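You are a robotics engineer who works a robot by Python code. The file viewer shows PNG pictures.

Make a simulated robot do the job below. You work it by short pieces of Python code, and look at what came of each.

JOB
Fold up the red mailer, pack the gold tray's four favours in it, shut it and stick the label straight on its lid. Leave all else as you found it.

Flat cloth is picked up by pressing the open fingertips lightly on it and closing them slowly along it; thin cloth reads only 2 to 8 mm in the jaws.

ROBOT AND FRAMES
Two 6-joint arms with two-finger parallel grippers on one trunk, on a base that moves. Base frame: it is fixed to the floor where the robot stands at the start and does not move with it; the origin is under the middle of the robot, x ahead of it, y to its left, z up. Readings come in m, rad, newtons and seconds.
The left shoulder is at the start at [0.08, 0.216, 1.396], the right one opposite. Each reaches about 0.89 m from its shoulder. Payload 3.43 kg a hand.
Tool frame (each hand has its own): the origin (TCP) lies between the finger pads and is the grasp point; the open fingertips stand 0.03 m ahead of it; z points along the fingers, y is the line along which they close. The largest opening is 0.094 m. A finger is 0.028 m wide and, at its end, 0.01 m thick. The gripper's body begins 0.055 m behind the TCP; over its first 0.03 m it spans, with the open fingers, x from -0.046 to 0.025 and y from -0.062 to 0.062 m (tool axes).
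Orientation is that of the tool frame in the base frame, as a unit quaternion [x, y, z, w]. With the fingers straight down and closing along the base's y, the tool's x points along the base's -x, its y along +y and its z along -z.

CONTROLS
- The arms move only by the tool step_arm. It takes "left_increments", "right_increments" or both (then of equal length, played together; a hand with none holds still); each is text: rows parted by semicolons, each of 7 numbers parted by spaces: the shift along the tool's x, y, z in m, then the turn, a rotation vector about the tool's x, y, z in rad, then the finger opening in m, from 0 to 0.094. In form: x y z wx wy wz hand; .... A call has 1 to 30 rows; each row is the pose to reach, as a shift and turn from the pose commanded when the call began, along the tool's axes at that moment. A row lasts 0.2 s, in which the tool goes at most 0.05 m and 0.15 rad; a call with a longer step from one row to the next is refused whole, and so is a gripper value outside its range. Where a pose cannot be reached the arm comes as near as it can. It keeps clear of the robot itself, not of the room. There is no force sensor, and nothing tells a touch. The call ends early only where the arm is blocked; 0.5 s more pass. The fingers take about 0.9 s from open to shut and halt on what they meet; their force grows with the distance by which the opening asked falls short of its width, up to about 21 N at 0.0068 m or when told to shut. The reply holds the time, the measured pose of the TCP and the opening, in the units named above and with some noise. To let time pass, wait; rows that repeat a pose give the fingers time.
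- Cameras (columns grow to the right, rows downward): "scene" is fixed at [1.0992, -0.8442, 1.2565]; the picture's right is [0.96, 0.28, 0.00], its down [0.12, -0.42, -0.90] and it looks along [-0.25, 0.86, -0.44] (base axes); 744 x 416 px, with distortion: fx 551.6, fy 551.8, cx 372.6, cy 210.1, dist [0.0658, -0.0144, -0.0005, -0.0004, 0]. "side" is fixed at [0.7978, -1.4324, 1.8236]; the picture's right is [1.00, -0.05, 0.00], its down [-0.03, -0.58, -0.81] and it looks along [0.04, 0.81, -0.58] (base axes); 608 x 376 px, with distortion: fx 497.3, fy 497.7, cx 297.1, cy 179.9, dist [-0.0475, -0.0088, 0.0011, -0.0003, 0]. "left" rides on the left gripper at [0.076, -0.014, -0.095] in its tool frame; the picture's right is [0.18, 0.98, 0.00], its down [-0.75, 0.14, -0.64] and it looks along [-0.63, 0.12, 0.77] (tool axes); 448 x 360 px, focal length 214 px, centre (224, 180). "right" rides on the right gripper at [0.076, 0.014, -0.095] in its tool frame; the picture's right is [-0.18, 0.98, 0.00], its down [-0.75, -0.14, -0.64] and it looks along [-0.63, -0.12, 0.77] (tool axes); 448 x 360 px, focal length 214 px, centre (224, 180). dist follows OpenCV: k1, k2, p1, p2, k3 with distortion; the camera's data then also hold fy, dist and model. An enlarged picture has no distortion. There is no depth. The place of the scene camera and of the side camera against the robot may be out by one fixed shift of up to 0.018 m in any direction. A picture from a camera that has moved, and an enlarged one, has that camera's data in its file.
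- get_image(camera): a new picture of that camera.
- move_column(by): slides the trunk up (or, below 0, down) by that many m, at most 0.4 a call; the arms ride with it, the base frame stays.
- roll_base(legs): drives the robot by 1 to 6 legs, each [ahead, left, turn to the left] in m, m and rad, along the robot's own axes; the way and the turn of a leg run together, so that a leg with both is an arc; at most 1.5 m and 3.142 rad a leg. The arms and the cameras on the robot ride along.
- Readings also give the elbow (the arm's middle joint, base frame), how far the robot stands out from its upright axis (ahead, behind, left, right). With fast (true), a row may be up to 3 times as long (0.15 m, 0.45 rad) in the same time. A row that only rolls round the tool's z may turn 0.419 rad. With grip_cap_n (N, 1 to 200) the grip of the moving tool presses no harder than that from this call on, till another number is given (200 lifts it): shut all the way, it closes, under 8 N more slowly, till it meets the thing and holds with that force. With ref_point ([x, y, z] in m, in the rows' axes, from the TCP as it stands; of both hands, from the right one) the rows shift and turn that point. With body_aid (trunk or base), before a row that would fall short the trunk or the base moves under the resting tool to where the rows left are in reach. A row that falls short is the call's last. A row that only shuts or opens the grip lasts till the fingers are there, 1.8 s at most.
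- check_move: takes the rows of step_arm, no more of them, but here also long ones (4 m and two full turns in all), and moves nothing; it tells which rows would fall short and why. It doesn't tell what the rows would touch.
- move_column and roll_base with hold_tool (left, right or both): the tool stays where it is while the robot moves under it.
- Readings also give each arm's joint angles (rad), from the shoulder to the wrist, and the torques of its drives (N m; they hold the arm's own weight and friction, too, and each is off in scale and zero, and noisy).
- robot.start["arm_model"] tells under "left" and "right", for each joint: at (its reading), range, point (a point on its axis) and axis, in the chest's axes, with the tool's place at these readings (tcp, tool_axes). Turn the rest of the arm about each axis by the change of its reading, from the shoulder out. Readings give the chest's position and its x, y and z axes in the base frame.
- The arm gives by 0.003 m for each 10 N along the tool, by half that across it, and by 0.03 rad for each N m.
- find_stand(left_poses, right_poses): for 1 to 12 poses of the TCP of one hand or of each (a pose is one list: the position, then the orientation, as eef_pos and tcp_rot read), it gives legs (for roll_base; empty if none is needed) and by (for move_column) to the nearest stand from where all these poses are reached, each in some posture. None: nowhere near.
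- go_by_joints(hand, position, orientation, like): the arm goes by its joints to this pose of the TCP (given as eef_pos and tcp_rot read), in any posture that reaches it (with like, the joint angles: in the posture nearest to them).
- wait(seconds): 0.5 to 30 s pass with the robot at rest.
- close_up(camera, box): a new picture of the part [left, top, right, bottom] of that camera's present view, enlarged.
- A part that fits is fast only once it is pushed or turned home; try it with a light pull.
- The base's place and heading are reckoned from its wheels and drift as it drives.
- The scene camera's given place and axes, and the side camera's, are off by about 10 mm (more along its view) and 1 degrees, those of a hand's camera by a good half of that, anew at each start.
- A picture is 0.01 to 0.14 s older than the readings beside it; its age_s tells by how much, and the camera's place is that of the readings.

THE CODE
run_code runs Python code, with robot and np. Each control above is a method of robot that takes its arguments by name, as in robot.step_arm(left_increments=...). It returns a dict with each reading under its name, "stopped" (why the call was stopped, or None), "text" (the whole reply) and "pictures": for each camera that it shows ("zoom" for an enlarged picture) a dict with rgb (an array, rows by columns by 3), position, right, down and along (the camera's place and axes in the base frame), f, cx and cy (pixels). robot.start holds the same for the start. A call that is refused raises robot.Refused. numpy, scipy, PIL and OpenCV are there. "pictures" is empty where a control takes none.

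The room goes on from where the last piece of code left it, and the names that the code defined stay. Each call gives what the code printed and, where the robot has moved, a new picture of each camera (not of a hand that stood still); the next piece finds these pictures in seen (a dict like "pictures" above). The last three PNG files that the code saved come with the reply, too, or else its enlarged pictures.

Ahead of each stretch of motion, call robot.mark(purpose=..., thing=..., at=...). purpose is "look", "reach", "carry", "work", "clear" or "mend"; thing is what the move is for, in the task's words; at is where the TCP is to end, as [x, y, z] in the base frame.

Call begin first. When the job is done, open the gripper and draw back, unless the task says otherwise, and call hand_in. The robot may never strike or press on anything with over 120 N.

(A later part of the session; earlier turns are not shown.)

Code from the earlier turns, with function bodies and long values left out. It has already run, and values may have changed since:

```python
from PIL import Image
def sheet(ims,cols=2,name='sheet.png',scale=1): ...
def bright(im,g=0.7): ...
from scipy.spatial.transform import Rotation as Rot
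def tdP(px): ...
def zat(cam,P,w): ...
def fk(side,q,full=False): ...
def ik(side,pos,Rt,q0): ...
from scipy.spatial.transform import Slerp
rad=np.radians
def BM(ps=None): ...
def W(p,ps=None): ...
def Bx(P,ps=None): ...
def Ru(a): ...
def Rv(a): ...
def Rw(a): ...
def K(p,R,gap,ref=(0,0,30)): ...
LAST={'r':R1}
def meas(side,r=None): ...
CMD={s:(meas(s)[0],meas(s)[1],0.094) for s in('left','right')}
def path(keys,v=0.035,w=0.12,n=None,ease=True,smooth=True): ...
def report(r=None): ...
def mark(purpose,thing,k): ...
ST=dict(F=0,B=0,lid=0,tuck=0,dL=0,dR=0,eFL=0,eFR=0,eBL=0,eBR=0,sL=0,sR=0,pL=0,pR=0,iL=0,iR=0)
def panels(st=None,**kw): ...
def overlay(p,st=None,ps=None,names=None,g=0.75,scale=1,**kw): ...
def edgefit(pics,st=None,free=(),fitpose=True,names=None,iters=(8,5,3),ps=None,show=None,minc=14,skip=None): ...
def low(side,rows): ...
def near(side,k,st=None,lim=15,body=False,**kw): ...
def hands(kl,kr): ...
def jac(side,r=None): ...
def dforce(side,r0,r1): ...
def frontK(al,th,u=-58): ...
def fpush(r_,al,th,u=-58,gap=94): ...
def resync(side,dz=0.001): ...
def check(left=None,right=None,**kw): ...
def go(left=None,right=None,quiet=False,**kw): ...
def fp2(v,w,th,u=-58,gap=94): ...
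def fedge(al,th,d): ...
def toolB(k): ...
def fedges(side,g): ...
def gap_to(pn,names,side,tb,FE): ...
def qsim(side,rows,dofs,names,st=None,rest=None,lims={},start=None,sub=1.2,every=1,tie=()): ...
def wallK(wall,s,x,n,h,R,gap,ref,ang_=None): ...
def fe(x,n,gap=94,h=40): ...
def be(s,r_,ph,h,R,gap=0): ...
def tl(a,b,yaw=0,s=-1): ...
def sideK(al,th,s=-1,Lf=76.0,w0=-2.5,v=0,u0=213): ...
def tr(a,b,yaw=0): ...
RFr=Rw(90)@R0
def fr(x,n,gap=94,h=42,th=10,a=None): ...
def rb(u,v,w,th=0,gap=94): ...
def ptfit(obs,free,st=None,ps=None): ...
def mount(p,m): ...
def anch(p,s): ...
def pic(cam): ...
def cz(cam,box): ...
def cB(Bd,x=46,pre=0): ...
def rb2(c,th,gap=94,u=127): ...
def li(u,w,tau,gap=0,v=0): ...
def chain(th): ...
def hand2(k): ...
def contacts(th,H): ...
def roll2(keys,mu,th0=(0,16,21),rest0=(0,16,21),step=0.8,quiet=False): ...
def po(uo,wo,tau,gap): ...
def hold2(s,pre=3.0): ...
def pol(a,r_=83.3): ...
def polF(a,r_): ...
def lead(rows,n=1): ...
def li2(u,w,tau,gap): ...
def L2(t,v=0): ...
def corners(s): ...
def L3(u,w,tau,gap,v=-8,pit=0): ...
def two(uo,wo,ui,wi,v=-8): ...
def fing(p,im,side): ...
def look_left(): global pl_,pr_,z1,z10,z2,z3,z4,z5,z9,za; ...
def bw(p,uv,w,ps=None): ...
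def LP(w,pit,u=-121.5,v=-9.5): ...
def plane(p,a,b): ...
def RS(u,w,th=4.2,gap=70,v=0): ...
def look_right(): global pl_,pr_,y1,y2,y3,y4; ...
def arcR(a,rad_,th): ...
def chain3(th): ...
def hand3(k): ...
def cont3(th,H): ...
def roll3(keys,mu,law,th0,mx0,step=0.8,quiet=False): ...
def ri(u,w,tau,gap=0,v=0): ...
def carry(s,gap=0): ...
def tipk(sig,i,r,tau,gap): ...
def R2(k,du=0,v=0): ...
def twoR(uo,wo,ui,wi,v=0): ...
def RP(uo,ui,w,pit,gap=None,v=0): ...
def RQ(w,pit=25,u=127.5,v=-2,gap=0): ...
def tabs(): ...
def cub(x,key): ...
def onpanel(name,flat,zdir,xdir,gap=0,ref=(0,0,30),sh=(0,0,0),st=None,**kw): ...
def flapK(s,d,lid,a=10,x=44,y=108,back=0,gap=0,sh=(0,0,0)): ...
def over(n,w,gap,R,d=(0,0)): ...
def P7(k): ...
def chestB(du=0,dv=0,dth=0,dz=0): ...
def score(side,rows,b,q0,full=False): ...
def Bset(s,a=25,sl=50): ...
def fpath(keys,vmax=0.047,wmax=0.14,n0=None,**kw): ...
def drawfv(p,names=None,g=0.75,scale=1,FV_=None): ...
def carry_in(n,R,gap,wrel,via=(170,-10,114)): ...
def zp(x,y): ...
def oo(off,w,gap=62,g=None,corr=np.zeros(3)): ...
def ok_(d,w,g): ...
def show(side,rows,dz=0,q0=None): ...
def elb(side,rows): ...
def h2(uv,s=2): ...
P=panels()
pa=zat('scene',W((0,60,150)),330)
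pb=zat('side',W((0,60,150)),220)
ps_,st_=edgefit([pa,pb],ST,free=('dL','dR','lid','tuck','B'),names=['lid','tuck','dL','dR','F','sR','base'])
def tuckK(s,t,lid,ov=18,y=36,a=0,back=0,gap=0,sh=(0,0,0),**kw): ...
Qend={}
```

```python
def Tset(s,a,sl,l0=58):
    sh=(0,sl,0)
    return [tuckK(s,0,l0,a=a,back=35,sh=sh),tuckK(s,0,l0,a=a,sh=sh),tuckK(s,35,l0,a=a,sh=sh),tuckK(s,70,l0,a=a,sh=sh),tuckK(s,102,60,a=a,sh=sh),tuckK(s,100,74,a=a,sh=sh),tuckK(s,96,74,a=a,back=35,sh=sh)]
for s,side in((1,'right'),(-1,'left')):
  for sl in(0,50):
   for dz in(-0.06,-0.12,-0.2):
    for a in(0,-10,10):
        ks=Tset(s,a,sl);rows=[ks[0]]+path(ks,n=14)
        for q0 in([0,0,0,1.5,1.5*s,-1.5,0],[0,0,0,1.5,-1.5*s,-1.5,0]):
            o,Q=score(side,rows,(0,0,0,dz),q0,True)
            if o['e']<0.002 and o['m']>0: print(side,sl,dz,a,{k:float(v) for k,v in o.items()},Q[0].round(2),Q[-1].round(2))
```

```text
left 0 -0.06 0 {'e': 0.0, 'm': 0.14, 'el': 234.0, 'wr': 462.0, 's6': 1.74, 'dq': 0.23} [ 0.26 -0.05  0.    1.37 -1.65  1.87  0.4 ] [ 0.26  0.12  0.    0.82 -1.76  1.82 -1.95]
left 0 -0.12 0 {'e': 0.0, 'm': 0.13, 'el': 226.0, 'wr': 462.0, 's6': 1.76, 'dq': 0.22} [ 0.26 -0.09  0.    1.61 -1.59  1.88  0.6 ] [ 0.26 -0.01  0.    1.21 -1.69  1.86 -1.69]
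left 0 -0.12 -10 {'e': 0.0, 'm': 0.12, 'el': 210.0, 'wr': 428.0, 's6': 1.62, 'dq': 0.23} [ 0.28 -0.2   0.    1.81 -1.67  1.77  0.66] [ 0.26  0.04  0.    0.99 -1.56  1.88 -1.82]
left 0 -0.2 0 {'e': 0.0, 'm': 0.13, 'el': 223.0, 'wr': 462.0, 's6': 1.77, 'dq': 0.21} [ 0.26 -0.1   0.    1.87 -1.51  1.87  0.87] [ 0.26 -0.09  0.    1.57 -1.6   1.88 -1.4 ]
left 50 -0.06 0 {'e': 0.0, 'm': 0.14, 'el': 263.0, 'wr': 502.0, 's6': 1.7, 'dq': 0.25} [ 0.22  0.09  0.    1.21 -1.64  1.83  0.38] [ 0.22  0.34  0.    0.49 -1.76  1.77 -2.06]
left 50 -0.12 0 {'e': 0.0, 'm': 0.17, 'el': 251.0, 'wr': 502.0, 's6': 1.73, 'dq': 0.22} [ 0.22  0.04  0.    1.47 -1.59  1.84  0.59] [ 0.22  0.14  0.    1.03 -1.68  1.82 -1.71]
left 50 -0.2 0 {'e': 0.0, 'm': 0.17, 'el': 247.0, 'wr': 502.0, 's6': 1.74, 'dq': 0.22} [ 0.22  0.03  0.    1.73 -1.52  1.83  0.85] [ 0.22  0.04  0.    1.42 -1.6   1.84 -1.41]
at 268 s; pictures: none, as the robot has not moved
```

```python
def fm(o): return {k:float(v) for k,v in o.items()}
for dz in(0,-0.12,-0.2):
  for sl in(0,50,80):
    for s,side in((1,'right'),(-1,'left')):
        ks=Bset(s,26,sl)[2:];rows=[ks[0]]+path(ks,n=8)
        o,Q=score(side,rows[::-1],(0,0,0,dz),Qend[side],True);o2,Q2=score(side,rows[-1:],(0,0,0,dz),Qend[side],True)
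        print(dz,sl,side,fm(o),'END',o2['el'],o2['wr'],Q2[0].round(2))
def RH(yaw,pitch,cam):  # pointing +v, pitched down, closing vertical, camera to the right (+1) or left (-1)
    z=np.array([0,1.,0]);x=np.array([cam,0,0.]);return Rw(yaw)@Ru(-pitch)@np.stack([x,np.cross(z,x),z],1)
for dz in(-0.12,-0.2,-0.26):
  for sl in(0,50,80):
    for cam in(1,-1):
        ks=[K((-380,50,75),RH(-8,5,cam),20),K((-372,112,72),RH(-8,5,cam),0),K((-378,60,110),RH(-8,10,cam),0),K((-150,sl,130),RH(-4,15,cam),0),K((20,-40+sl,105),RH(0,18,cam),0)]
        rows=[ks[0]]+path(ks,n=14)
        for q0 in([0,0,0,1.5,0,0.8,0],[0,0,0,1.5,2.5,-0.8,0],[0,0,0,1.5,-2.5,-0.8,0]):
            o,Q=score('left',rows,(0,0,0,dz),q0,True)
            if o['e']<0.003: print(dz,sl,cam,fm(o),Q[0].round(2),Q[-1].round(2))
```

```text
0 0 right {'e': 0.0, 'm': 0.51, 'el': 227.0, 'wr': 240.0, 's6': 0.46, 'dq': 0.65} END 270 240 [-0.51 -0.41  0.    1.29 -2.15 -0.72  2.49]
0 0 left {'e': 0.0, 'm': 0.52, 'el': 226.0, 'wr': 194.0, 's6': 0.82, 'dq': 0.36} END 254 194 [-1.   -0.2   0.    1.15 -1.75 -0.98  2.26]
0 50 right {'e': 0.0, 'm': 0.43, 'el': 226.0, 'wr': 280.0, 's6': 0.37, 'dq': 0.68} END 241 280 [-0.34 -0.31  0.    1.24 -2.32 -0.59  2.57]
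0 50 left {'e': 0.0, 'm': 0.52, 'el': 227.0, 'wr': 242.0, 's6': 0.72, 'dq': 0.38} END 233 242 [-0.82 -0.12  0.    1.08 -1.88 -0.84  2.29]
0 80 right {'e': 0.0, 'm': 0.39, 'el': 226.0, 'wr': 306.0, 's6': 0.33, 'dq': 0.69} END 232 306 [-0.28 -0.24  0.    1.19 -2.39 -0.54  2.61]
0 80 left {'e': 0.0, 'm': 0.52, 'el': 224.0, 'wr': 271.0, 's6': 0.66, 'dq': 0.4} END 224 271 [-0.74 -0.06  0.    1.01 -1.95 -0.78  2.32]
-0.12 0 right {'e': 0.0, 'm': 0.15, 'el': 226.0, 'wr': 240.0, 's6': 0.54, 'dq': 0.47} END 311 240 [-0.51 -0.61  0.    1.85 -1.71 -0.59  1.94]
-0.12 0 left {'e': 0.0, 'm': 0.15, 'el': 225.0, 'wr': 194.0, 's6': 0.94, 'dq': 0.28} END 302 194 [-1.   -0.38  0.    1.73 -1.48 -0.96  1.78]
-0.12 50 right {'e': 0.0, 'm': 0.15, 'el': 227.0, 'wr': 280.0, 's6': 0.42, 'dq': 0.48} END 267 280 [-0.34 -0.5   0.    1.8  -1.69 -0.42  1.86]
-0.12 50 left {'e': 0.0, 'm': 0.15, 'el': 225.0, 'wr': 242.0, 's6': 0.79, 'dq': 0.28} END 269 242 [-0.82 -0.3   0.    1.67 -1.49 -0.79  1.73]
-0.12 80 right {'e': 0.0, 'm': 0.15, 'el': 227.0, 'wr': 306.0, 's6': 0.36, 'dq': 0.51} END 249 306 [-0.28 -0.42  0.    1.75 -1.64 -0.36  1.79]
-0.12 80 left {'e': 0.0, 'm': 0.15, 'el': 225.0, 'wr': 271.0, 's6': 0.72, 'dq': 0.29} END 253 271 [-0.74 -0.24  0.    1.62 -1.48 -0.72  1.7 ]
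-0.2 0 right {'e': 0.018, 'm': 0.0, 'el': 228.0, 'wr': 240.0, 's6': 0.6, 'dq': 0.37} END 327 240 [-0.51 -0.68  0.    2.14 -1.38 -0.6   1.55]
-0.2 0 left {'e': 0.015, 'm': 0.0, 'el': 224.0, 'wr': 194.0, 's6': 1.0, 'dq': 0.23} END 315 194 [-1.   -0.43  0.    2.02 -1.32 -1.    1.49]
-0.2 50 right {'e': 0.018, 'm': 0.0, 'el': 227.0, 'wr': 280.0, 's6': 0.45, 'dq': 0.35} END 278 280 [-0.34 -0.56  0.    2.09 -1.19 -0.45  1.31]
-0.2 50 left {'e': 0.015, 'm': 0.0, 'el': 223.0, 'wr': 242.0, 's6': 0.84, 'dq': 0.23} END 279 242 [-0.82 -0.34  0.    1.95 -1.26 -0.84  1.4 ]
-0.2 80 right {'e': 0.018, 'm': 0.0, 'el': 228.0, 'wr': 306.0, 's6': 0.41, 'dq': 0.32} END 257 306 [-0.28 -0.48  0.    2.04 -1.06 -0.41  1.17]
-0.2 80 left {'e': 0.015, 'm': 0.0, 'el': 223.0, 'wr': 271.0, 's6': 0.77, 'dq': 0.23} END 261 271 [-0.74 -0.28  0.    1.91 -1.22 -0.77  1.34]
-0.12 0 1 {'e': 0.0, 'm': 0.6, 'el': 170.0, 'wr': 184.0, 's6': 0.16, 'dq': 0.51} [ 0.61 -0.22  0.    1.39  1.83 -0.83 -0.46] [-1.27 -0.12  0.    1.58  1.87  1.2  -0.  ]
-0.12 0 -1 {'e': 0.0, 'm': 0.6, 'el': 170.0, 'wr': 184.0, 's6': 0.16, 'dq': 0.52} [ 0.61 -0.22  0.    1.39 -1.32  0.83 -0.46] [-1.27 -0.12  0.    1.58 -1.28 -1.2  -0.  ]
-0.2 0 1 {'e': 0.0, 'm': 0.11, 'el': 164.0, 'wr': 184.0, 's6': 0.31, 'dq': 1.19} [ 0.61 -0.3   0.    1.73  1.58 -0.79 -0.11] [-1.27 -0.14  0.    1.85 -1.19 -1.28  2.89]
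-0.2 0 1 {'e': 0.0, 'm': 0.11, 'el': 164.0, 'wr': 184.0, 's6': 0.31, 'dq': 1.19} [ 0.61 -0.3   0.    1.73  1.58 -0.79 -0.11] [-1.27 -0.14  0.    1.85 -1.19 -1.28  2.89]
-0.2 50 1 {'e': 0.0, 'm': 0.17, 'el': 168.0, 'wr': 235.0, 's6': 0.34, 'dq': 0.9} [ 0.61 -0.3   0.    1.73  1.58 -0.79 -0.11] [-1.12 -0.08  0.    1.8  -1.15 -1.15  2.83]
-0.2 50 1 {'e': 0.0, 'm': 0.17, 'el': 168.0, 'wr': 235.0, 's6': 0.34, 'dq': 0.9} [ 0.61 -0.3   0.    1.73  1.58 -0.79 -0.11] [-1.12 -0.08  0.    1.8  -1.15 -1.15  2.83]
-0.2 80 1 {'e': 0.0, 'm': 0.21, 'el': 170.0, 'wr': 263.0, 's6': 0.35, 'dq': 0.78} [ 0.61 -0.3   0.    1.73  1.58 -0.79 -0.11] [-1.05 -0.04  0.    1.75 -1.13 -1.08  2.79]
-0.2 80 1 {'e': 0.0, 'm': 0.21, 'el': 170.0, 'wr': 263.0, 's6': 0.35, 'dq': 0.78} [ 0.61 -0.3   0.    1.73  1.58 -0.79 -0.11] [-1.05 -0.04  0.    1.75 -1.13 -1.08  2.79]
-0.26 0 1 {'e': 0.0, 'm': 0.2, 'el': 164.0, 'wr': 184.0, 's6': 0.48, 'dq': 0.76} [ 0.61 -0.33  0.    1.94  1.41 -0.81  0.15] [-1.27 -0.12  0.    2.02 -1.15 -1.36  2.71]
-0.26 0 1 {'e': 0.0, 'm': 0.2, 'el': 164.0, 'wr': 184.0, 's6': 0.48, 'dq': 0.76} [ 0.61 -0.33  0.    1.94  1.41 -0.81  0.15] [-1.27 -0.12  0.    2.02 -1.15 -1.36  2.71]
-0.26 50 1 {'e': 0.0, 'm': 0.27, 'el': 169.0, 'wr': 235.0, 's6': 0.52, 'dq': 0.59} [ 0.61 -0.33  0.    1.94  1.41 -0.81  0.15] [-1.12 -0.06  0.    1.96 -1.09 -1.24  2.65]
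-0.26 50 1 {'e': 0.0, 'm': 0.27, 'el': 169.0, 'wr': 235.0, 's6': 0.52, 'dq': 0.59} [ 0.61 -0.33  0.    1.94  1.41 -0.81  0.15] [-1.12 -0.06  0.    1.96 -1.09 -1.24  2.65]
-0.26 80 1 {'e': 0.0, 'm': 0.3, 'el': 170.0, 'wr': 263.0, 's6': 0.54, 'dq': 0.52} [ 0.61 -0.33  0.    1.94  1.41 -0.81  0.15] [-1.05 -0.02  0.    1.92 -1.05 -1.17  2.61]
-0.26 80 1 {'e': 0.0, 'm': 0.3, 'el': 170.0, 'wr': 263.0, 's6': 0.54, 'dq': 0.52} [ 0.61 -0.33  0.    1.94  1.41 -0.81  0.15] [-1.05 -0.02  0.    1.92 -1.05 -1.17  2.61]
at 268 s; pictures: none, as the robot has not moved
```

```python
ST['dL']=22
AR,AL=30,18
def tip(k): return Bx(k[0]+k[1]@[0,0,.03]).round(0)
for s,side,a in((1,'right',AR),(-1,'left',AL),(-1,'left',14),(-1,'left',22)):
    d0=0 if s>0 else 22
    for lidmax in(46,50):
        ks=[flapK(s,d0,0,a,back=55),flapK(s,d0,0,a),flapK(s,45,0,a),flapK(s,97,0,a),flapK(s,97,25,a),flapK(s,97,lidmax,a)]
        rows=[ks[0]]+path(ks,n=20)
        o,Q=score(side,rows,(0,0,0,0),LAST['r'][side+'_joint angles'],True)
        kb=flapK(s,97,lidmax,a,back=36,gap=12)
        print(side,a,lidmax,fm(o),Q[0].round(2),Q[-1].round(2),'back',fm(score(side,[kb],(0,0,0,0),Q[-1])),near(side,(ks[-1][0],ks[-1][1],0.012),lim=25,lid=lidmax,dL=97,dR=97),low(side,[ks[-1]]))
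```

```text
right 30 46 {'e': 0.0, 'm': 0.04, 'el': 227.0, 'wr': 250.0, 's6': 0.51, 'dq': 0.44} [ 0.35  0.39  0.    1.37  0.51 -1.96 -1.69] [-0.48 -0.47  0.    1.55 -1.71 -0.56  2.04] back {'e': 0.0, 'm': 0.6, 'el': 316.0, 'wr': 222.0, 's6': 0.72, 'dq': 0.0} {'dR': 4} 72.2
right 30 50 {'e': 0.0, 'm': 0.04, 'el': 227.0, 'wr': 243.0, 's6': 0.5, 'dq': 0.47} [ 0.35  0.39  0.    1.37  0.51 -1.96 -1.69] [-0.51 -0.45  0.    1.45 -1.9  -0.64  2.26] back {'e': 0.0, 'm': 0.63, 'el': 316.0, 'wr': 215.0, 's6': 0.82, 'dq': 0.0} {'dR': 4} 54.8
left 18 46 {'e': 0.0, 'm': 0.15, 'el': 226.0, 'wr': 231.0, 's6': 0.82, 'dq': 0.2} [-0.11  0.28  0.    1.63  0.3  -1.85 -1.02] [-0.86 -0.29  0.    1.59 -1.07 -0.82  1.52] back {'e': 0.0, 'm': 0.79, 'el': 294.0, 'wr': 201.0, 's6': 0.94, 'dq': 0.0} {'dL': 4} 103.6
left 18 50 {'e': 0.0, 'm': 0.15, 'el': 226.0, 'wr': 220.0, 's6': 0.82, 'dq': 0.22} [-0.11  0.28  0.    1.63  0.3  -1.85 -1.02] [-0.9  -0.29  0.    1.52 -1.23 -0.82  1.7 ] back {'e': 0.0, 'm': 0.8, 'el': 296.0, 'wr': 189.0, 's6': 0.95, 'dq': 0.0} {'dL': 4} 85.6
left 14 46 {'e': 0.0, 'm': 0.12, 'el': 227.0, 'wr': 240.0, 's6': 0.83, 'dq': 0.18} [-0.15  0.3   0.    1.61  0.24 -1.88 -1.  ] [-0.83 -0.3   0.    1.64 -0.93 -0.83  1.38] back {'e': 0.0, 'm': 0.79, 'el': 292.0, 'wr': 212.0, 's6': 0.94, 'dq': 0.0} {'tuck': 20, 'dL': 4} 114.4
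left 14 50 {'e': 0.0, 'm': 0.12, 'el': 226.0, 'wr': 228.0, 's6': 0.81, 'dq': 0.21} [-0.15  0.3   0.    1.61  0.24 -1.88 -1.  ] [-0.87 -0.3   0.    1.57 -1.09 -0.81  1.56] back {'e': 0.0, 'm': 0.79, 'el': 296.0, 'wr': 198.0, 's6': 0.93, 'dq': 0.0} {'tuck': 20, 'dL': 4} 96.2
left 22 46 {'e': 0.0, 'm': 0.19, 'el': 226.0, 'wr': 223.0, 's6': 0.83, 'dq': 0.21} [-0.07  0.25  0.    1.65  0.37 -1.82 -1.05] [-0.89 -0.29  0.    1.54 -1.2  -0.83  1.66] back {'e': 0.0, 'm': 0.8, 'el': 295.0, 'wr': 192.0, 's6': 0.96, 'dq': 0.0} {'dL': 4} 92.9
left 22 50 {'e': 0.0, 'm': 0.19, 'el': 227.0, 'wr': 213.0, 's6': 0.83, 'dq': 0.23} [-0.07  0.25  0.    1.65  0.37 -1.82 -1.05] [-0.93 -0.28  0.    1.46 -1.36 -0.85  1.84] back {'e': 0.0, 'm': 0.8, 'el': 294.0, 'wr': 180.0, 's6': 0.98, 'dq': 0.0} {'dL': 4} 75.1
at 268 s; pictures: none, as the robot has not moved
```

```python
def els(side,rows,b,q0):
    c,A=chestB(*b);q=np.array(q0,float);out=[]
    for p,R,g in rows:
        q,e,m=ik(side,A.T@(p-c),A.T@R,q);P=fk(side,q,True)[2];out.append((round(np.hypot(*P[3][:2])*1000),round(np.hypot(*P[5][:2])*1000),round(q[5],1),round(q[4],1),round(q[6],1)))
    return out
for b in((0,0,0,-0.12),(0,-60,0,-0.2),(0,-100,0,-0.2),(-80,-60,0,-0.2),(0,-60,-20,-0.2),(0,-60,20,-0.2)):
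    sl=40;cam=1
    ks=[K((-380,50,75),RH(-8,5,cam),20),K((-372,112,72),RH(-8,5,cam),0),K((-378,60,110),RH(-8,10,cam),0),K((-250,40,130),RH(-4,15,cam),0),K((-150,sl,130),RH(-4,15,cam),0),K((-60,sl-10,130),RH(-4,15,cam),0),K((20,-40+sl,105),RH(0,18,cam),0)]
    print(b,[tuple(float(y) for y in x) for x in els('left',ks,b,[0.6,-0.2,0,1.5,1.8,-0.8,-0.4])])
```

```text
(0, 0, 0, -0.12) [(197.0, 446.0, -0.8, 1.8, -0.5), (235.0, 478.0, -0.7, 1.9, -0.5), (188.0, 452.0, -0.7, 1.5, -0.1), (228.0, 333.0, -0.1, 0.5, 1.1), (270.0, 278.0, -0.5, -1.2, 2.9), (263.0, 243.0, -0.8, -1.3, 3.0), (224.0, 228.0, -1.1, -1.2, 3.0)]
(0, -60, 0, -0.2) [(213.0, 483.0, -0.7, 1.6, -0.1), (250.0, 520.0, -0.6, 1.6, -0.1), (215.0, 490.0, -0.7, 1.2, 0.3), (220.0, 381.0, -0.4, 0.2, 1.4), (241.0, 333.0, -0.5, -0.6, 2.2), (237.0, 303.0, -0.8, -1.0, 2.5), (211.0, 283.0, -1.0, -1.1, 2.8)]
(0, -100, 0, -0.2) [(238.0, 510.0, -0.6, 1.6, -0.1), (277.0, 550.0, -0.5, 1.7, -0.1), (240.0, 517.0, -0.6, 1.2, 0.4), (222.0, 414.0, -0.4, 0.1, 1.4), (231.0, 371.0, -0.5, -0.6, 2.1), (226.0, 343.0, -0.7, -0.9, 2.5), (205.0, 322.0, -1.0, -1.1, 2.7)]
(-80, -60, 0, -0.2) [(206.0, 426.0, -0.4, 1.7, -0.1), (232.0, 469.0, -0.3, 1.7, -0.1), (208.0, 434.0, -0.4, 1.0, 0.5), (240.0, 341.0, -0.5, -0.5, 2.1), (236.0, 314.0, -0.7, -0.9, 2.5), (212.0, 306.0, -0.9, -1.1, 2.7), (176.0, 312.0, -1.1, -1.2, 2.9)]
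(0, -60, -20, -0.2) [(174.0, 483.0, -0.9, 1.6, -0.1), (216.0, 520.0, -0.8, 1.6, -0.1), (173.0, 490.0, -0.9, 1.3, 0.2), (154.0, 381.0, -0.4, 0.6, 0.9), (231.0, 333.0, -0.5, -0.7, 2.3), (258.0, 303.0, -0.8, -1.0, 2.7), (246.0, 283.0, -1.2, -1.2, 2.8)]
(0, -60, 20, -0.2) [(248.0, 483.0, -0.5, 1.6, -0.1), (276.0, 520.0, -0.5, 1.7, -0.2), (249.0, 490.0, -0.6, 1.2, 0.4), (230.0, 381.0, -0.4, 0.1, 1.5), (223.0, 333.0, -0.5, -0.5, 2.1), (204.0, 303.0, -0.7, -0.9, 2.5), (172.0, 283.0, -0.9, -1.1, 2.7)]
at 268 s; pictures: none, as the robot has not moved
```

```python
def unK(k):
    return Bx(k[0]+k[1]@[0,0,.03]),BM().T@k[1],k[2]*1000
def tilt(k,Rr,dp=(0,0,0),gap=None):
    p,R,g=unK(k);return K(p+np.array(dp,float),Rr@R,g if gap is None else gap)
AR,AL=28,22
hR=tilt(flapK(1,0,0,AR,back=46,gap=32),Ru(6));hL=tilt(flapK(-1,22,0,AL,back=50,gap=36),Ru(4))
print(unK(hR)[0],unK(hL)[0])
c=CMD['right'];R=RFr
op=[K((-7,2,14.4),R,83),K((-7,2,14.4),R,94)]
kr=[op[1],K((-7,1,60),R,94),K((0,-2,108),R,90),K((75,-5,170),Ru(6)@Rv(10)@R,60),K((165,45,232),Ru(10)@Rv(24)@R,36),hR]
rr=fpath(kr,vmax=0.044)
cl=CMD['left'];pl,Rl,_=unK(cl);Rh=unK(hL)[1]
mid=Slerp([0,1],Rot.from_matrix([Rl,Rh]))([0.35,0.8]).as_matrix()
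kl=[cl,K((-185,-12,205),Ru(8)@mid[0],32),K((-182,40,243),Ru(10)@mid[1],36),hL]
rl=fpath(kl,vmax=0.03)
print(len(rr),len(rl))
_=show('right',rr);_=show('left',rl)
print([near('right',k,lim=18) for k in rr]);print([near('left',k,lim=18) for k in rl]);print([near('left',k,lim=18,dL=32) for k in rl])
```

```text
[182.7957 103.6888 226.5962] [-175.3625   80.8353  234.5285]
12 9
right 12 rows maxerr 0.0000 minmargin 0.12 maxdq 0.16 lowest elbow [ 163. -344.  369.] q end [ 0.33  0.32  0.    1.47  0.5  -1.89 -1.72]
[-7.  2. 37.] [-0.4   0.14  0.    1.2   0.   -1.34 -1.12] el 242 wr 442 e 0.0
[-7.  1. 64.] [-0.4   0.11  0.    1.33  0.   -1.44 -1.12] el 239 wr 441 e 0.0
[-3. -1. 97.] [-0.4   0.08  0.    1.47  0.   -1.55 -1.12] el 237 wr 439 e 0.0
[ 10.  -4. 124.] [-0.35  0.03  0.    1.62  0.03 -1.61 -1.17] el 235 wr 433 e 0.0
[ 40.  -9. 147.] [-0.24 -0.05  0.    1.77  0.08 -1.63 -1.27] el 233 wr 430 e 0.0
[ 73.  -6. 169.] [-0.11 -0.09  0.    1.87  0.15 -1.65 -1.4 ] el 231 wr 439 e 0.0
[100.   7. 192.] [ 0.03 -0.07  0.    1.92  0.24 -1.71 -1.52] el 234 wr 465 e 0.0
[129.  23. 216.] [ 0.17 -0.03  0.    1.92  0.34 -1.78 -1.62] el 245 wr 496 e 0.0
[155.  38. 230.] [ 0.28  0.03  0.    1.89  0.43 -1.82 -1.7 ] el 261 wr 528 e 0.0
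[174.  54. 232.] [ 0.34  0.11  0.    1.79  0.48 -1.86 -1.74] el 284 wr 563 e 0.0
[180.  79. 231.] [ 0.34  0.22  0.    1.63  0.49 -1.89 -1.72] el 316 wr 604 e 0.0
[183. 104. 227.] [ 0.33  0.32  0.    1.47  0.5  -1.89 -1.72] el 344 wr 638 e 0.0
left 9 rows maxerr 0.0000 minmargin 0.22 maxdq 0.13 lowest elbow [-266. -356.  369.] q end [-0.08  0.21  0.    1.69  0.36 -1.75 -1.07]
[-180.  -27.  170.] [-0.15 -0.    0.    1.78  0.24 -1.79 -0.27] el 240 wr 460 e 0.0
[-181.  -23.  182.] [-0.14 -0.03  0.    1.84  0.23 -1.77 -0.35] el 237 wr 452 e 0.0
[-183.  -17.  195.] [-0.13 -0.05  0.    1.9   0.24 -1.74 -0.45] el 235 wr 445 e 0.0
[-186.  -10.  208.] [-0.12 -0.07  0.    1.95  0.25 -1.72 -0.57] el 233 wr 441 e 0.0
[-186.    2.  224.] [-0.11 -0.05  0.    1.98  0.27 -1.72 -0.69] el 235 wr 445 e 0.0
[-184.   20.  237.] [-0.1  -0.02  0.    1.98  0.29 -1.71 -0.81] el 240 wr 455 e 0.0
[-182.   39.  243.] [-0.09  0.02  0.    1.95  0.31 -1.68 -0.93] el 245 wr 467 e 0.0
[-179.   60.  240.] [-0.08  0.12  0.    1.82  0.34 -1.73 -1.01] el 263 wr 502 e 0.0
[-175.   81.  235.] [-0.08  0.21  0.    1.69  0.36 -1.75 -1.07] el 281 wr 534 e 0.0
[{}, {}, {}, {}, {}, {}, {}, {}, {}, {}, {}, {}]
[{}, {}, {}, {}, {}, {}, {}, {}, {}]
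[{}, {}, {}, {}, {}, {}, {}, {}, {}]
at 268 s; pictures: none, as the robot has not moved
```

```python
r1=op+[K((-7,2,36),R,94),K((-7,1,72),R,94),K((-3,-1,104),R,90)]
kr=[r1[-1],K((18,-5,135),Ru(2)@Rv(3)@R,80),K((78,-3,174),Ru(6)@Rv(10)@R,60),K((165,45,232),Ru(10)@Rv(24)@R,36),hR]
rr=fpath(kr,vmax=0.044);rl=path(kl,n=len(rr));print(len(rr),[near('right',k,lim=15) for k in r1+rr])
mark('clear','almond biscuits favour',r1[-1])
go(right=r1)
mark('reach','dust flaps of the mailer',rr[-1])
r=go(left=rl,right=rr)
pa=zat('scene',W((0,60,150)),330);pb=zat('side',W((0,60,150)),220);pl_=pic('left');pr_=pic('right')
ps_,st_=edgefit([pa,pb],ST,free=('dL','dR','lid','tuck','B'),names=['lid','tuck','dL','dR','F','sR','base'])
NM=['lid','tuck','dL','dR','F','sR']
sheet([overlay(pa,st_,ps_,names=NM),overlay(pb,st_,ps_,names=NM)],2,'s.png',scale=1.3)
sheet([overlay(pl_,st_,ps_,names=NM,scale=2),overlay(pr_,st_,ps_,names=NM,scale=2)],2,'t.png')
```

```text
9 [{'base': 14}, {'base': 14}, {}, {}, {}, {}, {}, {}, {}, {}, {}, {}, {}, {}]
left tip [-179.3  -28.   159.5] meas-cmd [ 0.6  0.7 -1.1] rot [0. 0. 0.] gap 29.6 tq [-1.08, 8.37, 0.55, 5.52, 0.28, 0.0, -0.25]
right tip [  1.6  -4.5 103.2] meas-cmd [ 4.4 -3.5 -0.8] rot [-0.  -0.4 -0.1] gap 90.2 tq [0.05, 12.53, 0.85, 5.79, -0.08, -0.02, 0.07]
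t 269.8 chest [0.3928, -0.3485, 1.4957] stopped None {}
left tip [-177.7   78.2  236.2] meas-cmd [-2.5 -2.6  1.7] rot [-0.1 -0.3 -0.1] gap 36.1 tq [-1.28, 11.65, 0.42, 5.21, 0.38, 0.29, -0.25]
right tip [186.8  98.6 226.9] meas-cmd [ 3.8 -5.2  0.4] rot [ 0.2 -0.4 -0.1] gap 32.3 tq [-0.26, 18.0, 0.95, 5.76, 0.55, -0.06, 0.13]
t 273.5 chest [0.3929, -0.3488, 1.4957] stopped None {}
n [177, 339] med 0.57 shift [-0.2  0.1  0. ] yaw 0.09 {'dL': np.float64(18.6), 'dR': np.float64(-0.3), 'lid': np.float64(0.9), 'tuck': np.float64(-2.1), 'B': np.float64(84.3)}
at 274 s; pictures: scene, right, left, side, s.png, t.png
```

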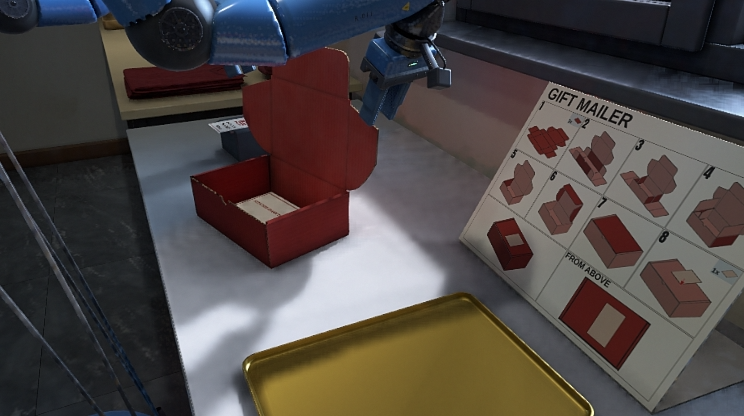

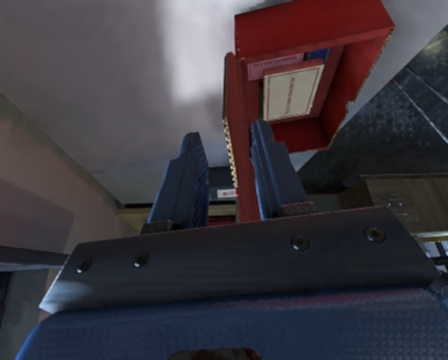

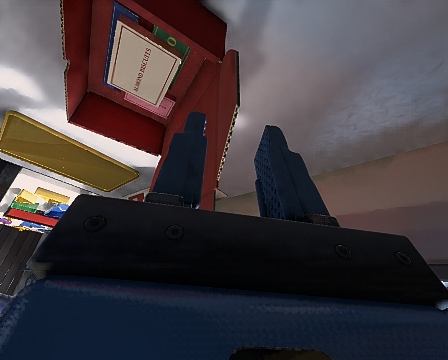

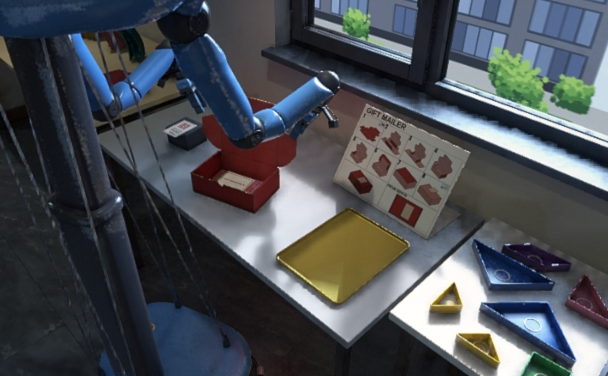

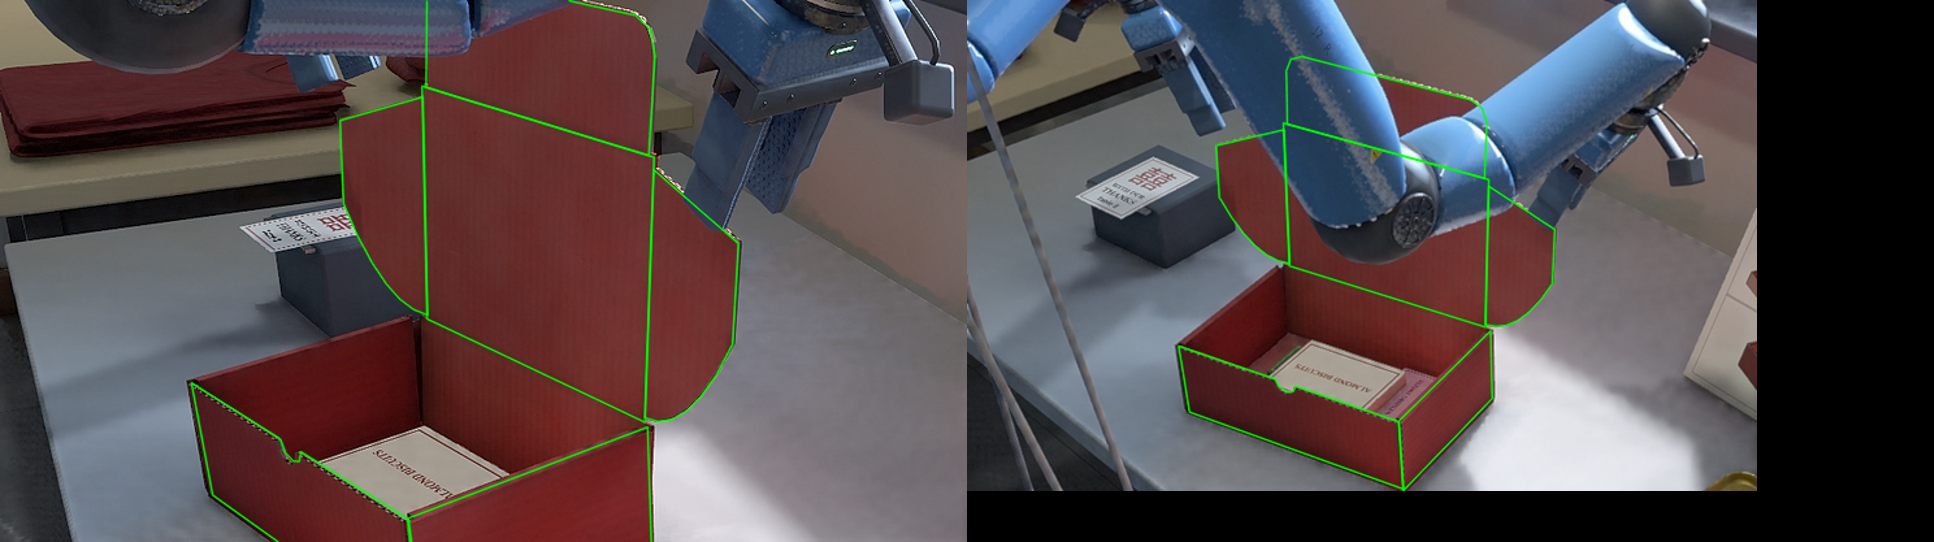

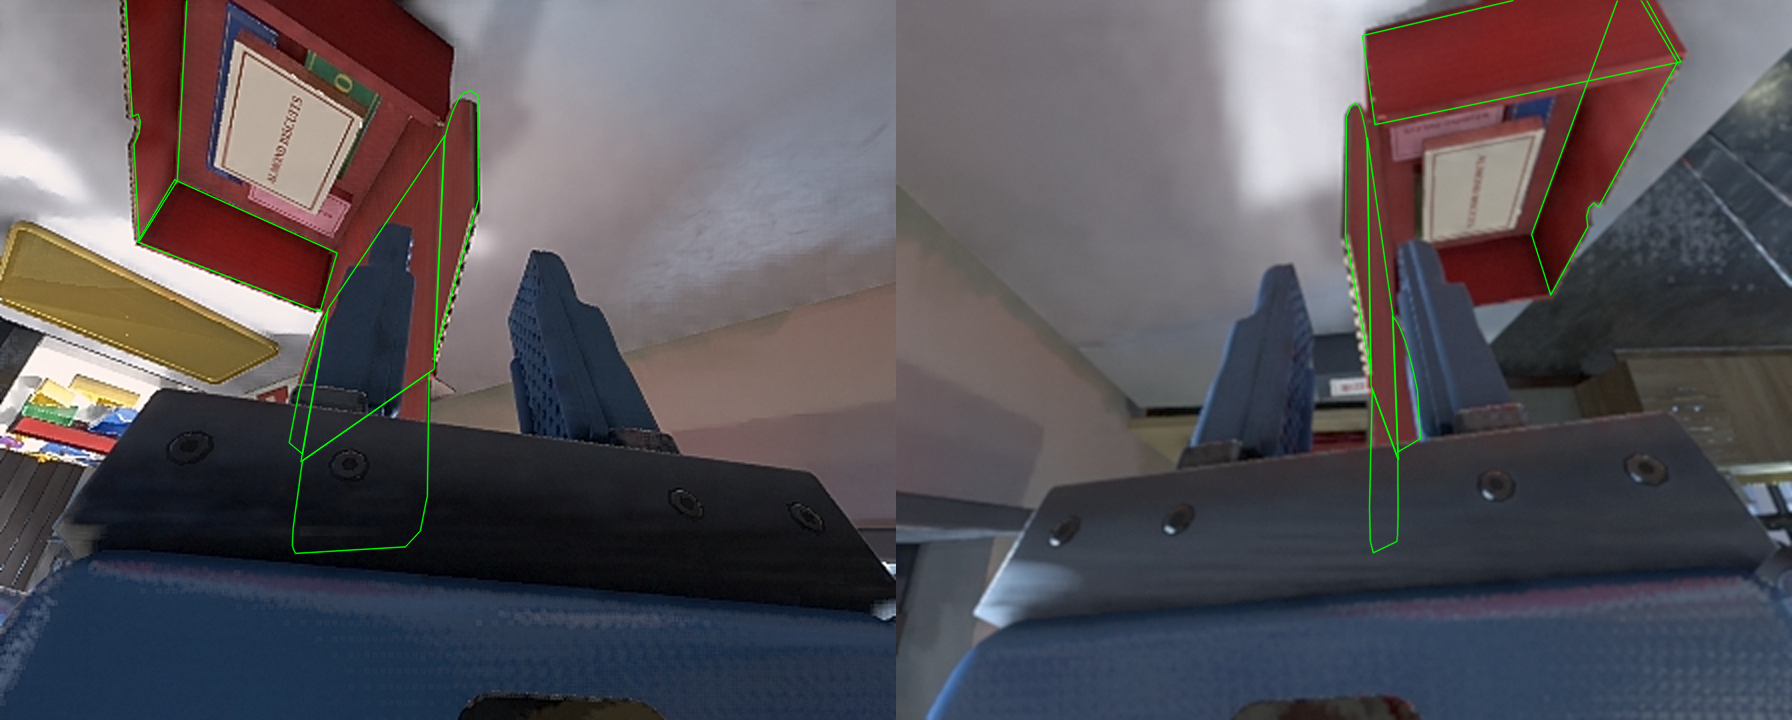

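```python
ST.update(dL=19,dR=0,lid=0.8,B=84.3,tuck=-1)
LAST['r']=robot.wait(seconds=0.5);report()
resync('left',0);resync('right',0)
L0=0.8
gR=flapK(1,0,L0,AR,gap=24);gL=flapK(-1,19,L0,AL,gap=24)
rr=[tilt(flapK(1,0,L0,AR,back=30,gap=30),Ru(3)),flapK(1,0,L0,AR,back=13,gap=26),gR]
rl=[tilt(flapK(-1,19,L0,AL,back=32,gap=32),Ru(2)),flapK(-1,19,L0,AL,back=14,gap=26),gL]
print([near('right',k,lim=15) for k in rr],[near('left',k,lim=15) for k in rl],fm(score('right',rr,(0,0,0,0),LAST['r']['right_joint angles'])))
mark('reach','dust flaps of the mailer',rr[-1])
r=go(left=rl,right=rr)
pl_=pic('left');pr_=pic('right')
sheet([overlay(pl_,names=NM,scale=2),overlay(pr_,names=NM,scale=2)],2,'t.png')
```

```text
left tip [-177.7   78.4  236.1] meas-cmd [-2.5 -2.4  1.6] rot [-0.1 -0.3 -0.1] gap 36.1 tq [-1.49, 11.97, 0.1, 5.11, 0.42, 0.28, -0.27]
right tip [186.8  98.9 226.9] meas-cmd [ 3.8 -4.9  0.4] rot [ 0.2 -0.4 -0.1] gap 32.3 tq [0.03, 17.69, 0.95, 5.58, 0.52, 0.01, 0.09]
t 274.0 chest [0.3931, -0.3486, 1.4957] stopped None {}
[{'dR': 13}, {'dR': 11}, {'dR': 10}] [{'dL': 15}, {'dL': 11}, {'dL': 10}] {'e': 0.0, 'm': 0.13, 'el': 346.0, 'wr': 640.0, 's6': 1.82, 'dq': 0.08}
left tip [-157.6   88.4  187.4] meas-cmd [1.5 3.2 0. ] rot [0.1 0.6 0.3] gap 24.0 tq [-1.12, 12.8, 0.24, 5.44, 0.44, 0.17, -0.24]
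right tip [160.1 101.8 189. ] meas-cmd [-1.   2.7  2.7] rot [-0.4  0.3  0.2] gap 24.3 tq [-0.35, 18.9, 0.75, 5.64, 0.5, -0.07, 0.11]
t 276.1 chest [0.3931, -0.3485, 1.4957] stopped None {}
at 276 s; pictures: scene, right, left, side, t.png
```

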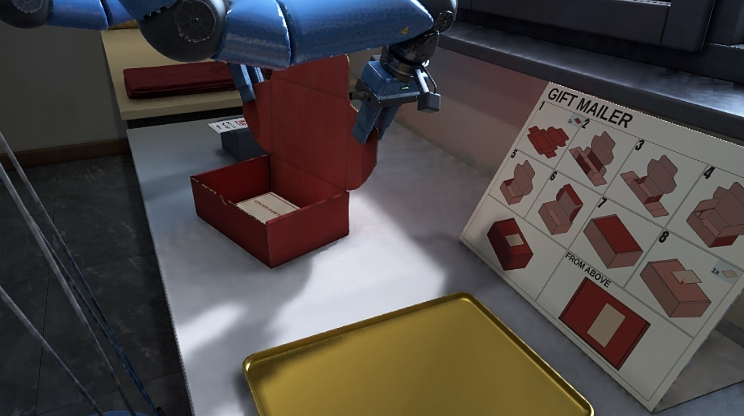

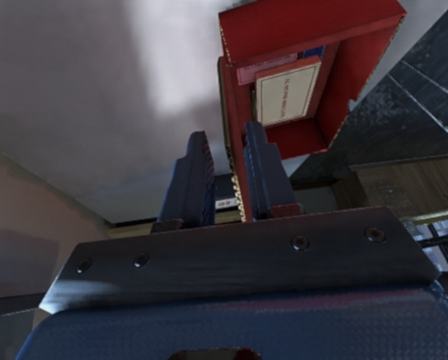

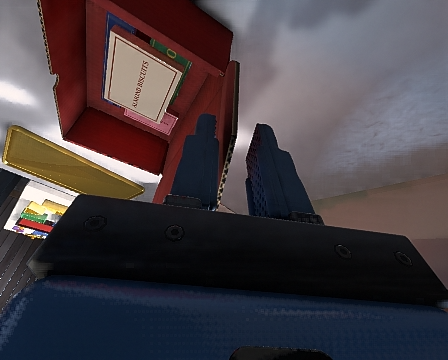

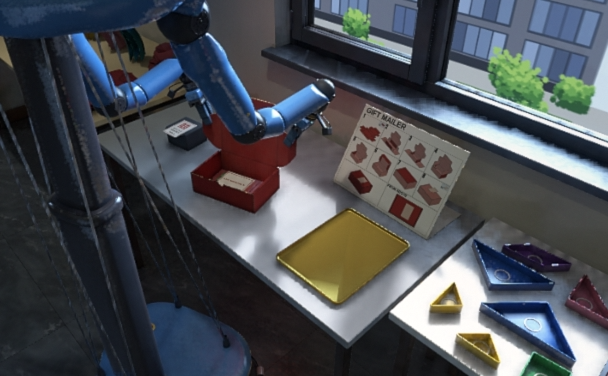

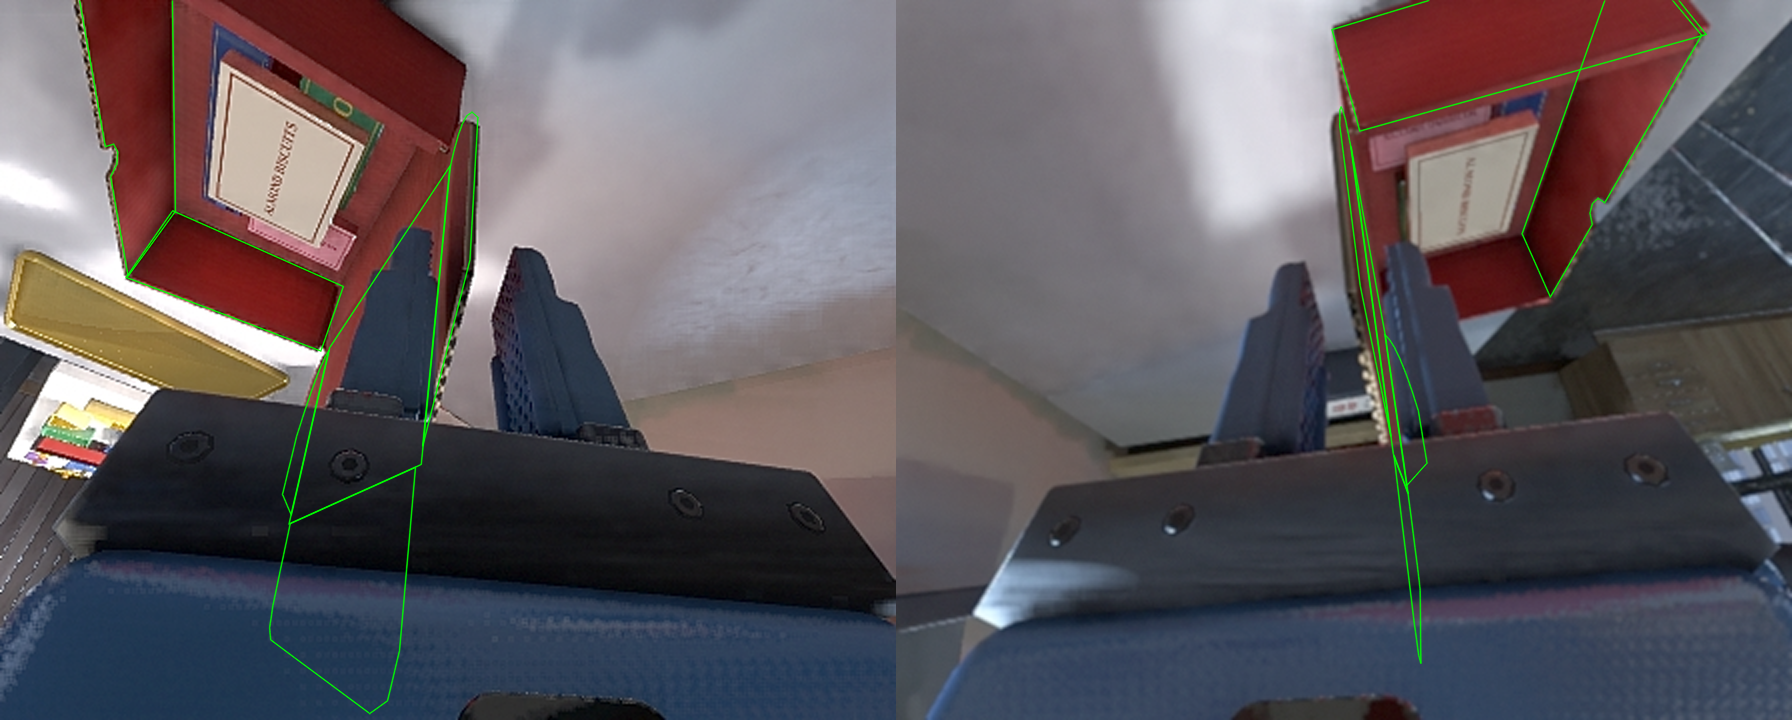

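```python
def soft(side,f=0.75):
    m=meas(side);c=CMD[side];dr=Rot.from_matrix(m[1]@c[1].T).as_rotvec()
    CMD[side]=(c[0]+f*(m[0]-c[0]),Rot.from_rotvec(dr*f*0.7).as_matrix()@c[1],c[2])
soft('left');soft('right')
n=14
ds=np.linspace(0,1,n+1)[1:];ds=0.75*ds+0.25*(3*ds**2-2*ds**3)
rr=[flapK(1,98*x,L0,AR) for x in ds];rl=[flapK(-1,19+79*x,L0,AL) for x in ds]
print(fm(score('right',rr,(0,0,0,0),LAST['r']['right_joint angles'])),fm(score('left',rl,(0,0,0,0),LAST['r']['left_joint angles'])),min(hands(a,b) for a,b in zip(rl,rr)))
mark('work','dust flaps of the mailer',rr[-1])
go(left=[flapK(-1,19,L0,AL,gap=20)],right=[flapK(1,0,L0,AR,gap=20)],quiet=True)
go(left=[flapK(-1,19,L0,AL)],right=[flapK(1,0,L0,AR)],grip_cap_n=14)
assert meas('left')[2]<0.005 and meas('right')[2]<0.005
r=go(left=rl,right=rr)
ST.update(dL=98,dR=98)
pa=zat('scene',W((0,40,130)),330);pb=zat('side',W((0,40,130)),220);pl_=pic('left');pr_=pic('right')
ps_,st_=edgefit([pa,pb],ST,free=('lid','B'),names=['lid','tuck','dL','dR','F','sR','base'])
sheet([overlay(pa,names=NM),overlay(pb,names=NM)],2,'s.png',scale=1.3)
sheet([overlay(pl_,names=NM+['pL','pR'],scale=2),overlay(pr_,names=NM+['pL','pR'],scale=2)],2,'t.png')
```

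```text
{'e': 0.0, 'm': 0.2, 'el': 229.0, 'wr': 427.0, 's6': 1.4, 'dq': 0.18} {'e': 0.0, 'm': 0.36, 'el': 232.0, 'wr': 429.0, 's6': 1.51, 'dq': 0.14} 91
left tip [-158.1   84.4  185.7] meas-cmd [ 0.7 -0.5 -1.8] rot [-0.2 -0.  -0.2] gap 6.6 tq [-1.21, 12.31, -0.08, 4.72, 0.64, 0.27, -0.27]
right tip [161.8 101.4 185.6] meas-cmd [ 0.6  2.2 -0.6] rot [-0.1 -0.   0.3] gap 6.7 tq [-0.98, 16.82, 0.9, 5.67, 0.89, -0.18, 0.12]
t 278.2 chest [0.393, -0.3488, 1.4957] stopped None {}
Traceback (most recent call last):
  File "code194", line 12, in <module>
    assert meas('left')[2]<0.005 and meas('right')[2]<0.005
           ^^^^^^^^^^^^^^^^^^^^^^^^^^^^^^^^^^^^^^^^^^^^^^^^
AssertionError
at 278 s; pictures: scene, right, left, side
```

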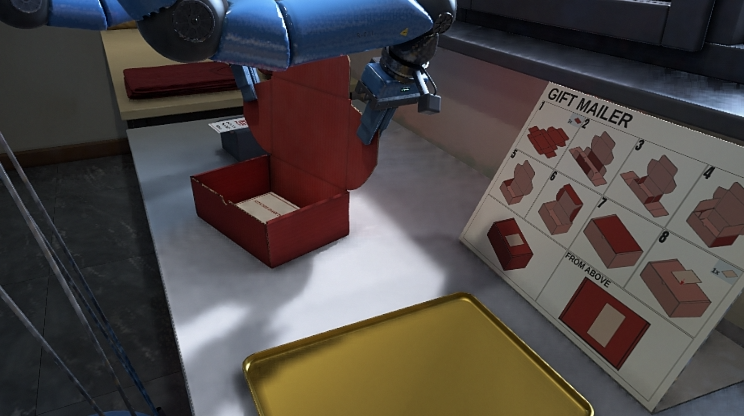

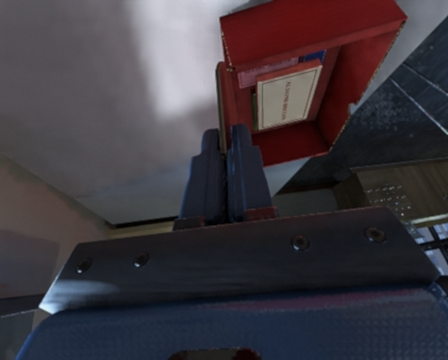

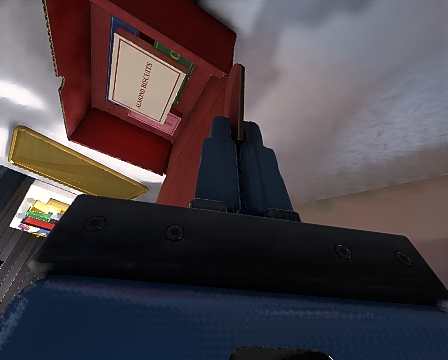

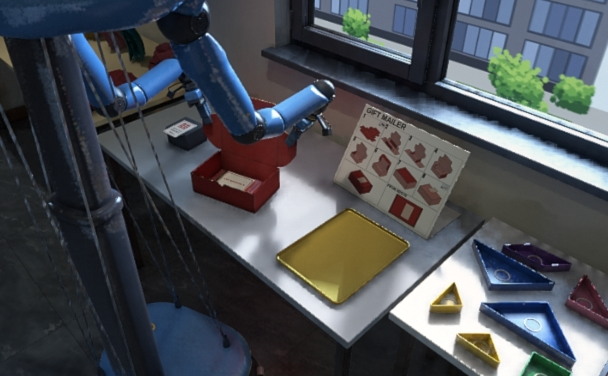

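```python
LAST['r']=robot.wait(seconds=0.5);report()
assert meas('left')[2]<0.005 and meas('right')[2]<0.005
r=go(left=rl,right=rr)
ST.update(dL=98,dR=98)
pa=zat('scene',W((0,40,130)),330);pb=zat('side',W((0,40,130)),220);pl_=pic('left');pr_=pic('right')
ps_,st_=edgefit([pa,pb],ST,free=('lid','B'),names=['lid','tuck','dL','dR','F','sR','base'])
sheet([overlay(pa,names=NM),overlay(pb,names=NM)],2,'s.png',scale=1.3)
sheet([overlay(pl_,names=NM+['pL','pR'],scale=2),overlay(pr_,names=NM+['pL','pR'],scale=2)],2,'t.png')
```

```text
left tip [-158.1   84.3  185.7] meas-cmd [ 0.6 -0.7 -1.8] rot [-0.1 -0.1 -0.2] gap 6.6 tq [-1.74, 12.04, 0.25, 5.05, 0.54, 0.32, -0.28]
right tip [161.7 101.1 185.6] meas-cmd [ 0.5  1.9 -0.6] rot [-0.1 -0.   0.3] gap 6.7 tq [-0.56, 16.48, 0.86, 5.75, 0.83, -0.36, 0.09]
t 278.7 chest [0.3931, -0.3489, 1.4957] stopped None {}
Traceback (most recent call last):
  File "code195", line 2, in <module>
    assert meas('left')[2]<0.005 and meas('right')[2]<0.005
           ^^^^^^^^^^^^^^^^^^^^^^^^^^^^^^^^^^^^^^^^^^^^^^^^
AssertionError
at 279 s; pictures: scene, side
```

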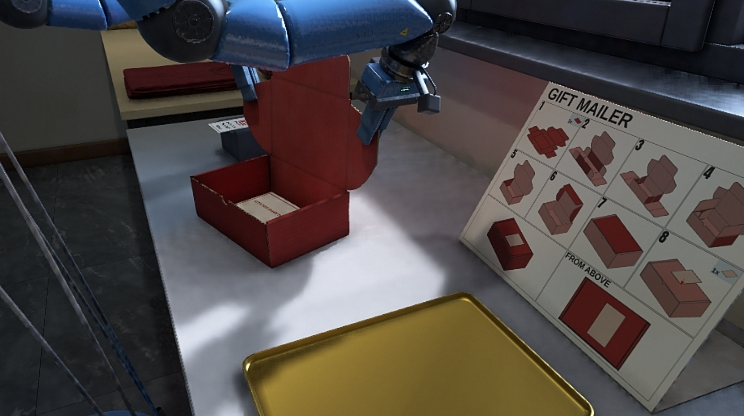

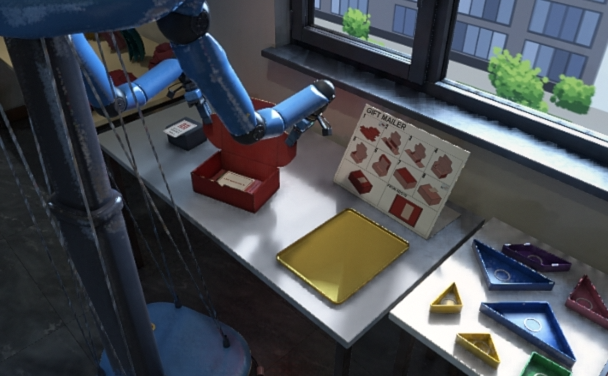

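```python
a=cz('left',[180,90,300,186]);b=cz('right',[170,100,290,196])
sheet([bright(a['rgb'],.55),bright(b['rgb'],.6)],2,'t.png',scale=2)
c_=zat('scene',W((160,100,195)),124);Image.fromarray(bright(c_['rgb'],.7)).save('a.png')
print(LAST['r']['text'])
```

```text
time_s: 278.7
left_eef_pos: [0.5597, 0.1596, 0.9764]
left_tcp_rot: [0.099, 0.978, -0.06, 0.172]
left_finger_gap: 0.0066
left_joint angles: [-0.11, 0.25, 0.0, 1.484, 0.361, -1.662, -1.122]
left_joint torques: [-1.74, 12.04, 0.25, 5.05, 0.54, 0.32, -0.28]
left_elbow: [0.3088, -0.0735, 1.154]
right_eef_pos: [0.8648, -0.0018, 0.9747]
right_tcp_rot: [0.932, -0.269, -0.244, -0.024]
right_finger_gap: 0.0067
right_joint angles: [0.281, 0.344, 0.0, 1.304, 0.469, -1.82, -1.702]
right_joint torques: [-0.56, 16.48, 0.86, 5.75, 0.83, -0.36, 0.09]
right_elbow: [0.7329, -0.2676, 1.1674]
trunk travel left (down, up): [-0.827, 0.013]
robot x, y, heading: [0.3936, -0.3484, 1.078]
stands out: [0.585, 0.351, 0.354, 0.405]
chest position: [0.3931, -0.3489, 1.4957]
chest axes: [[0.4738, 0.8806, -0.0002], [-0.8806, 0.4738, 0.0002], [0.0002, 0.0001, 1.0]]
at 279 s; pictures: t.png, a.png
```

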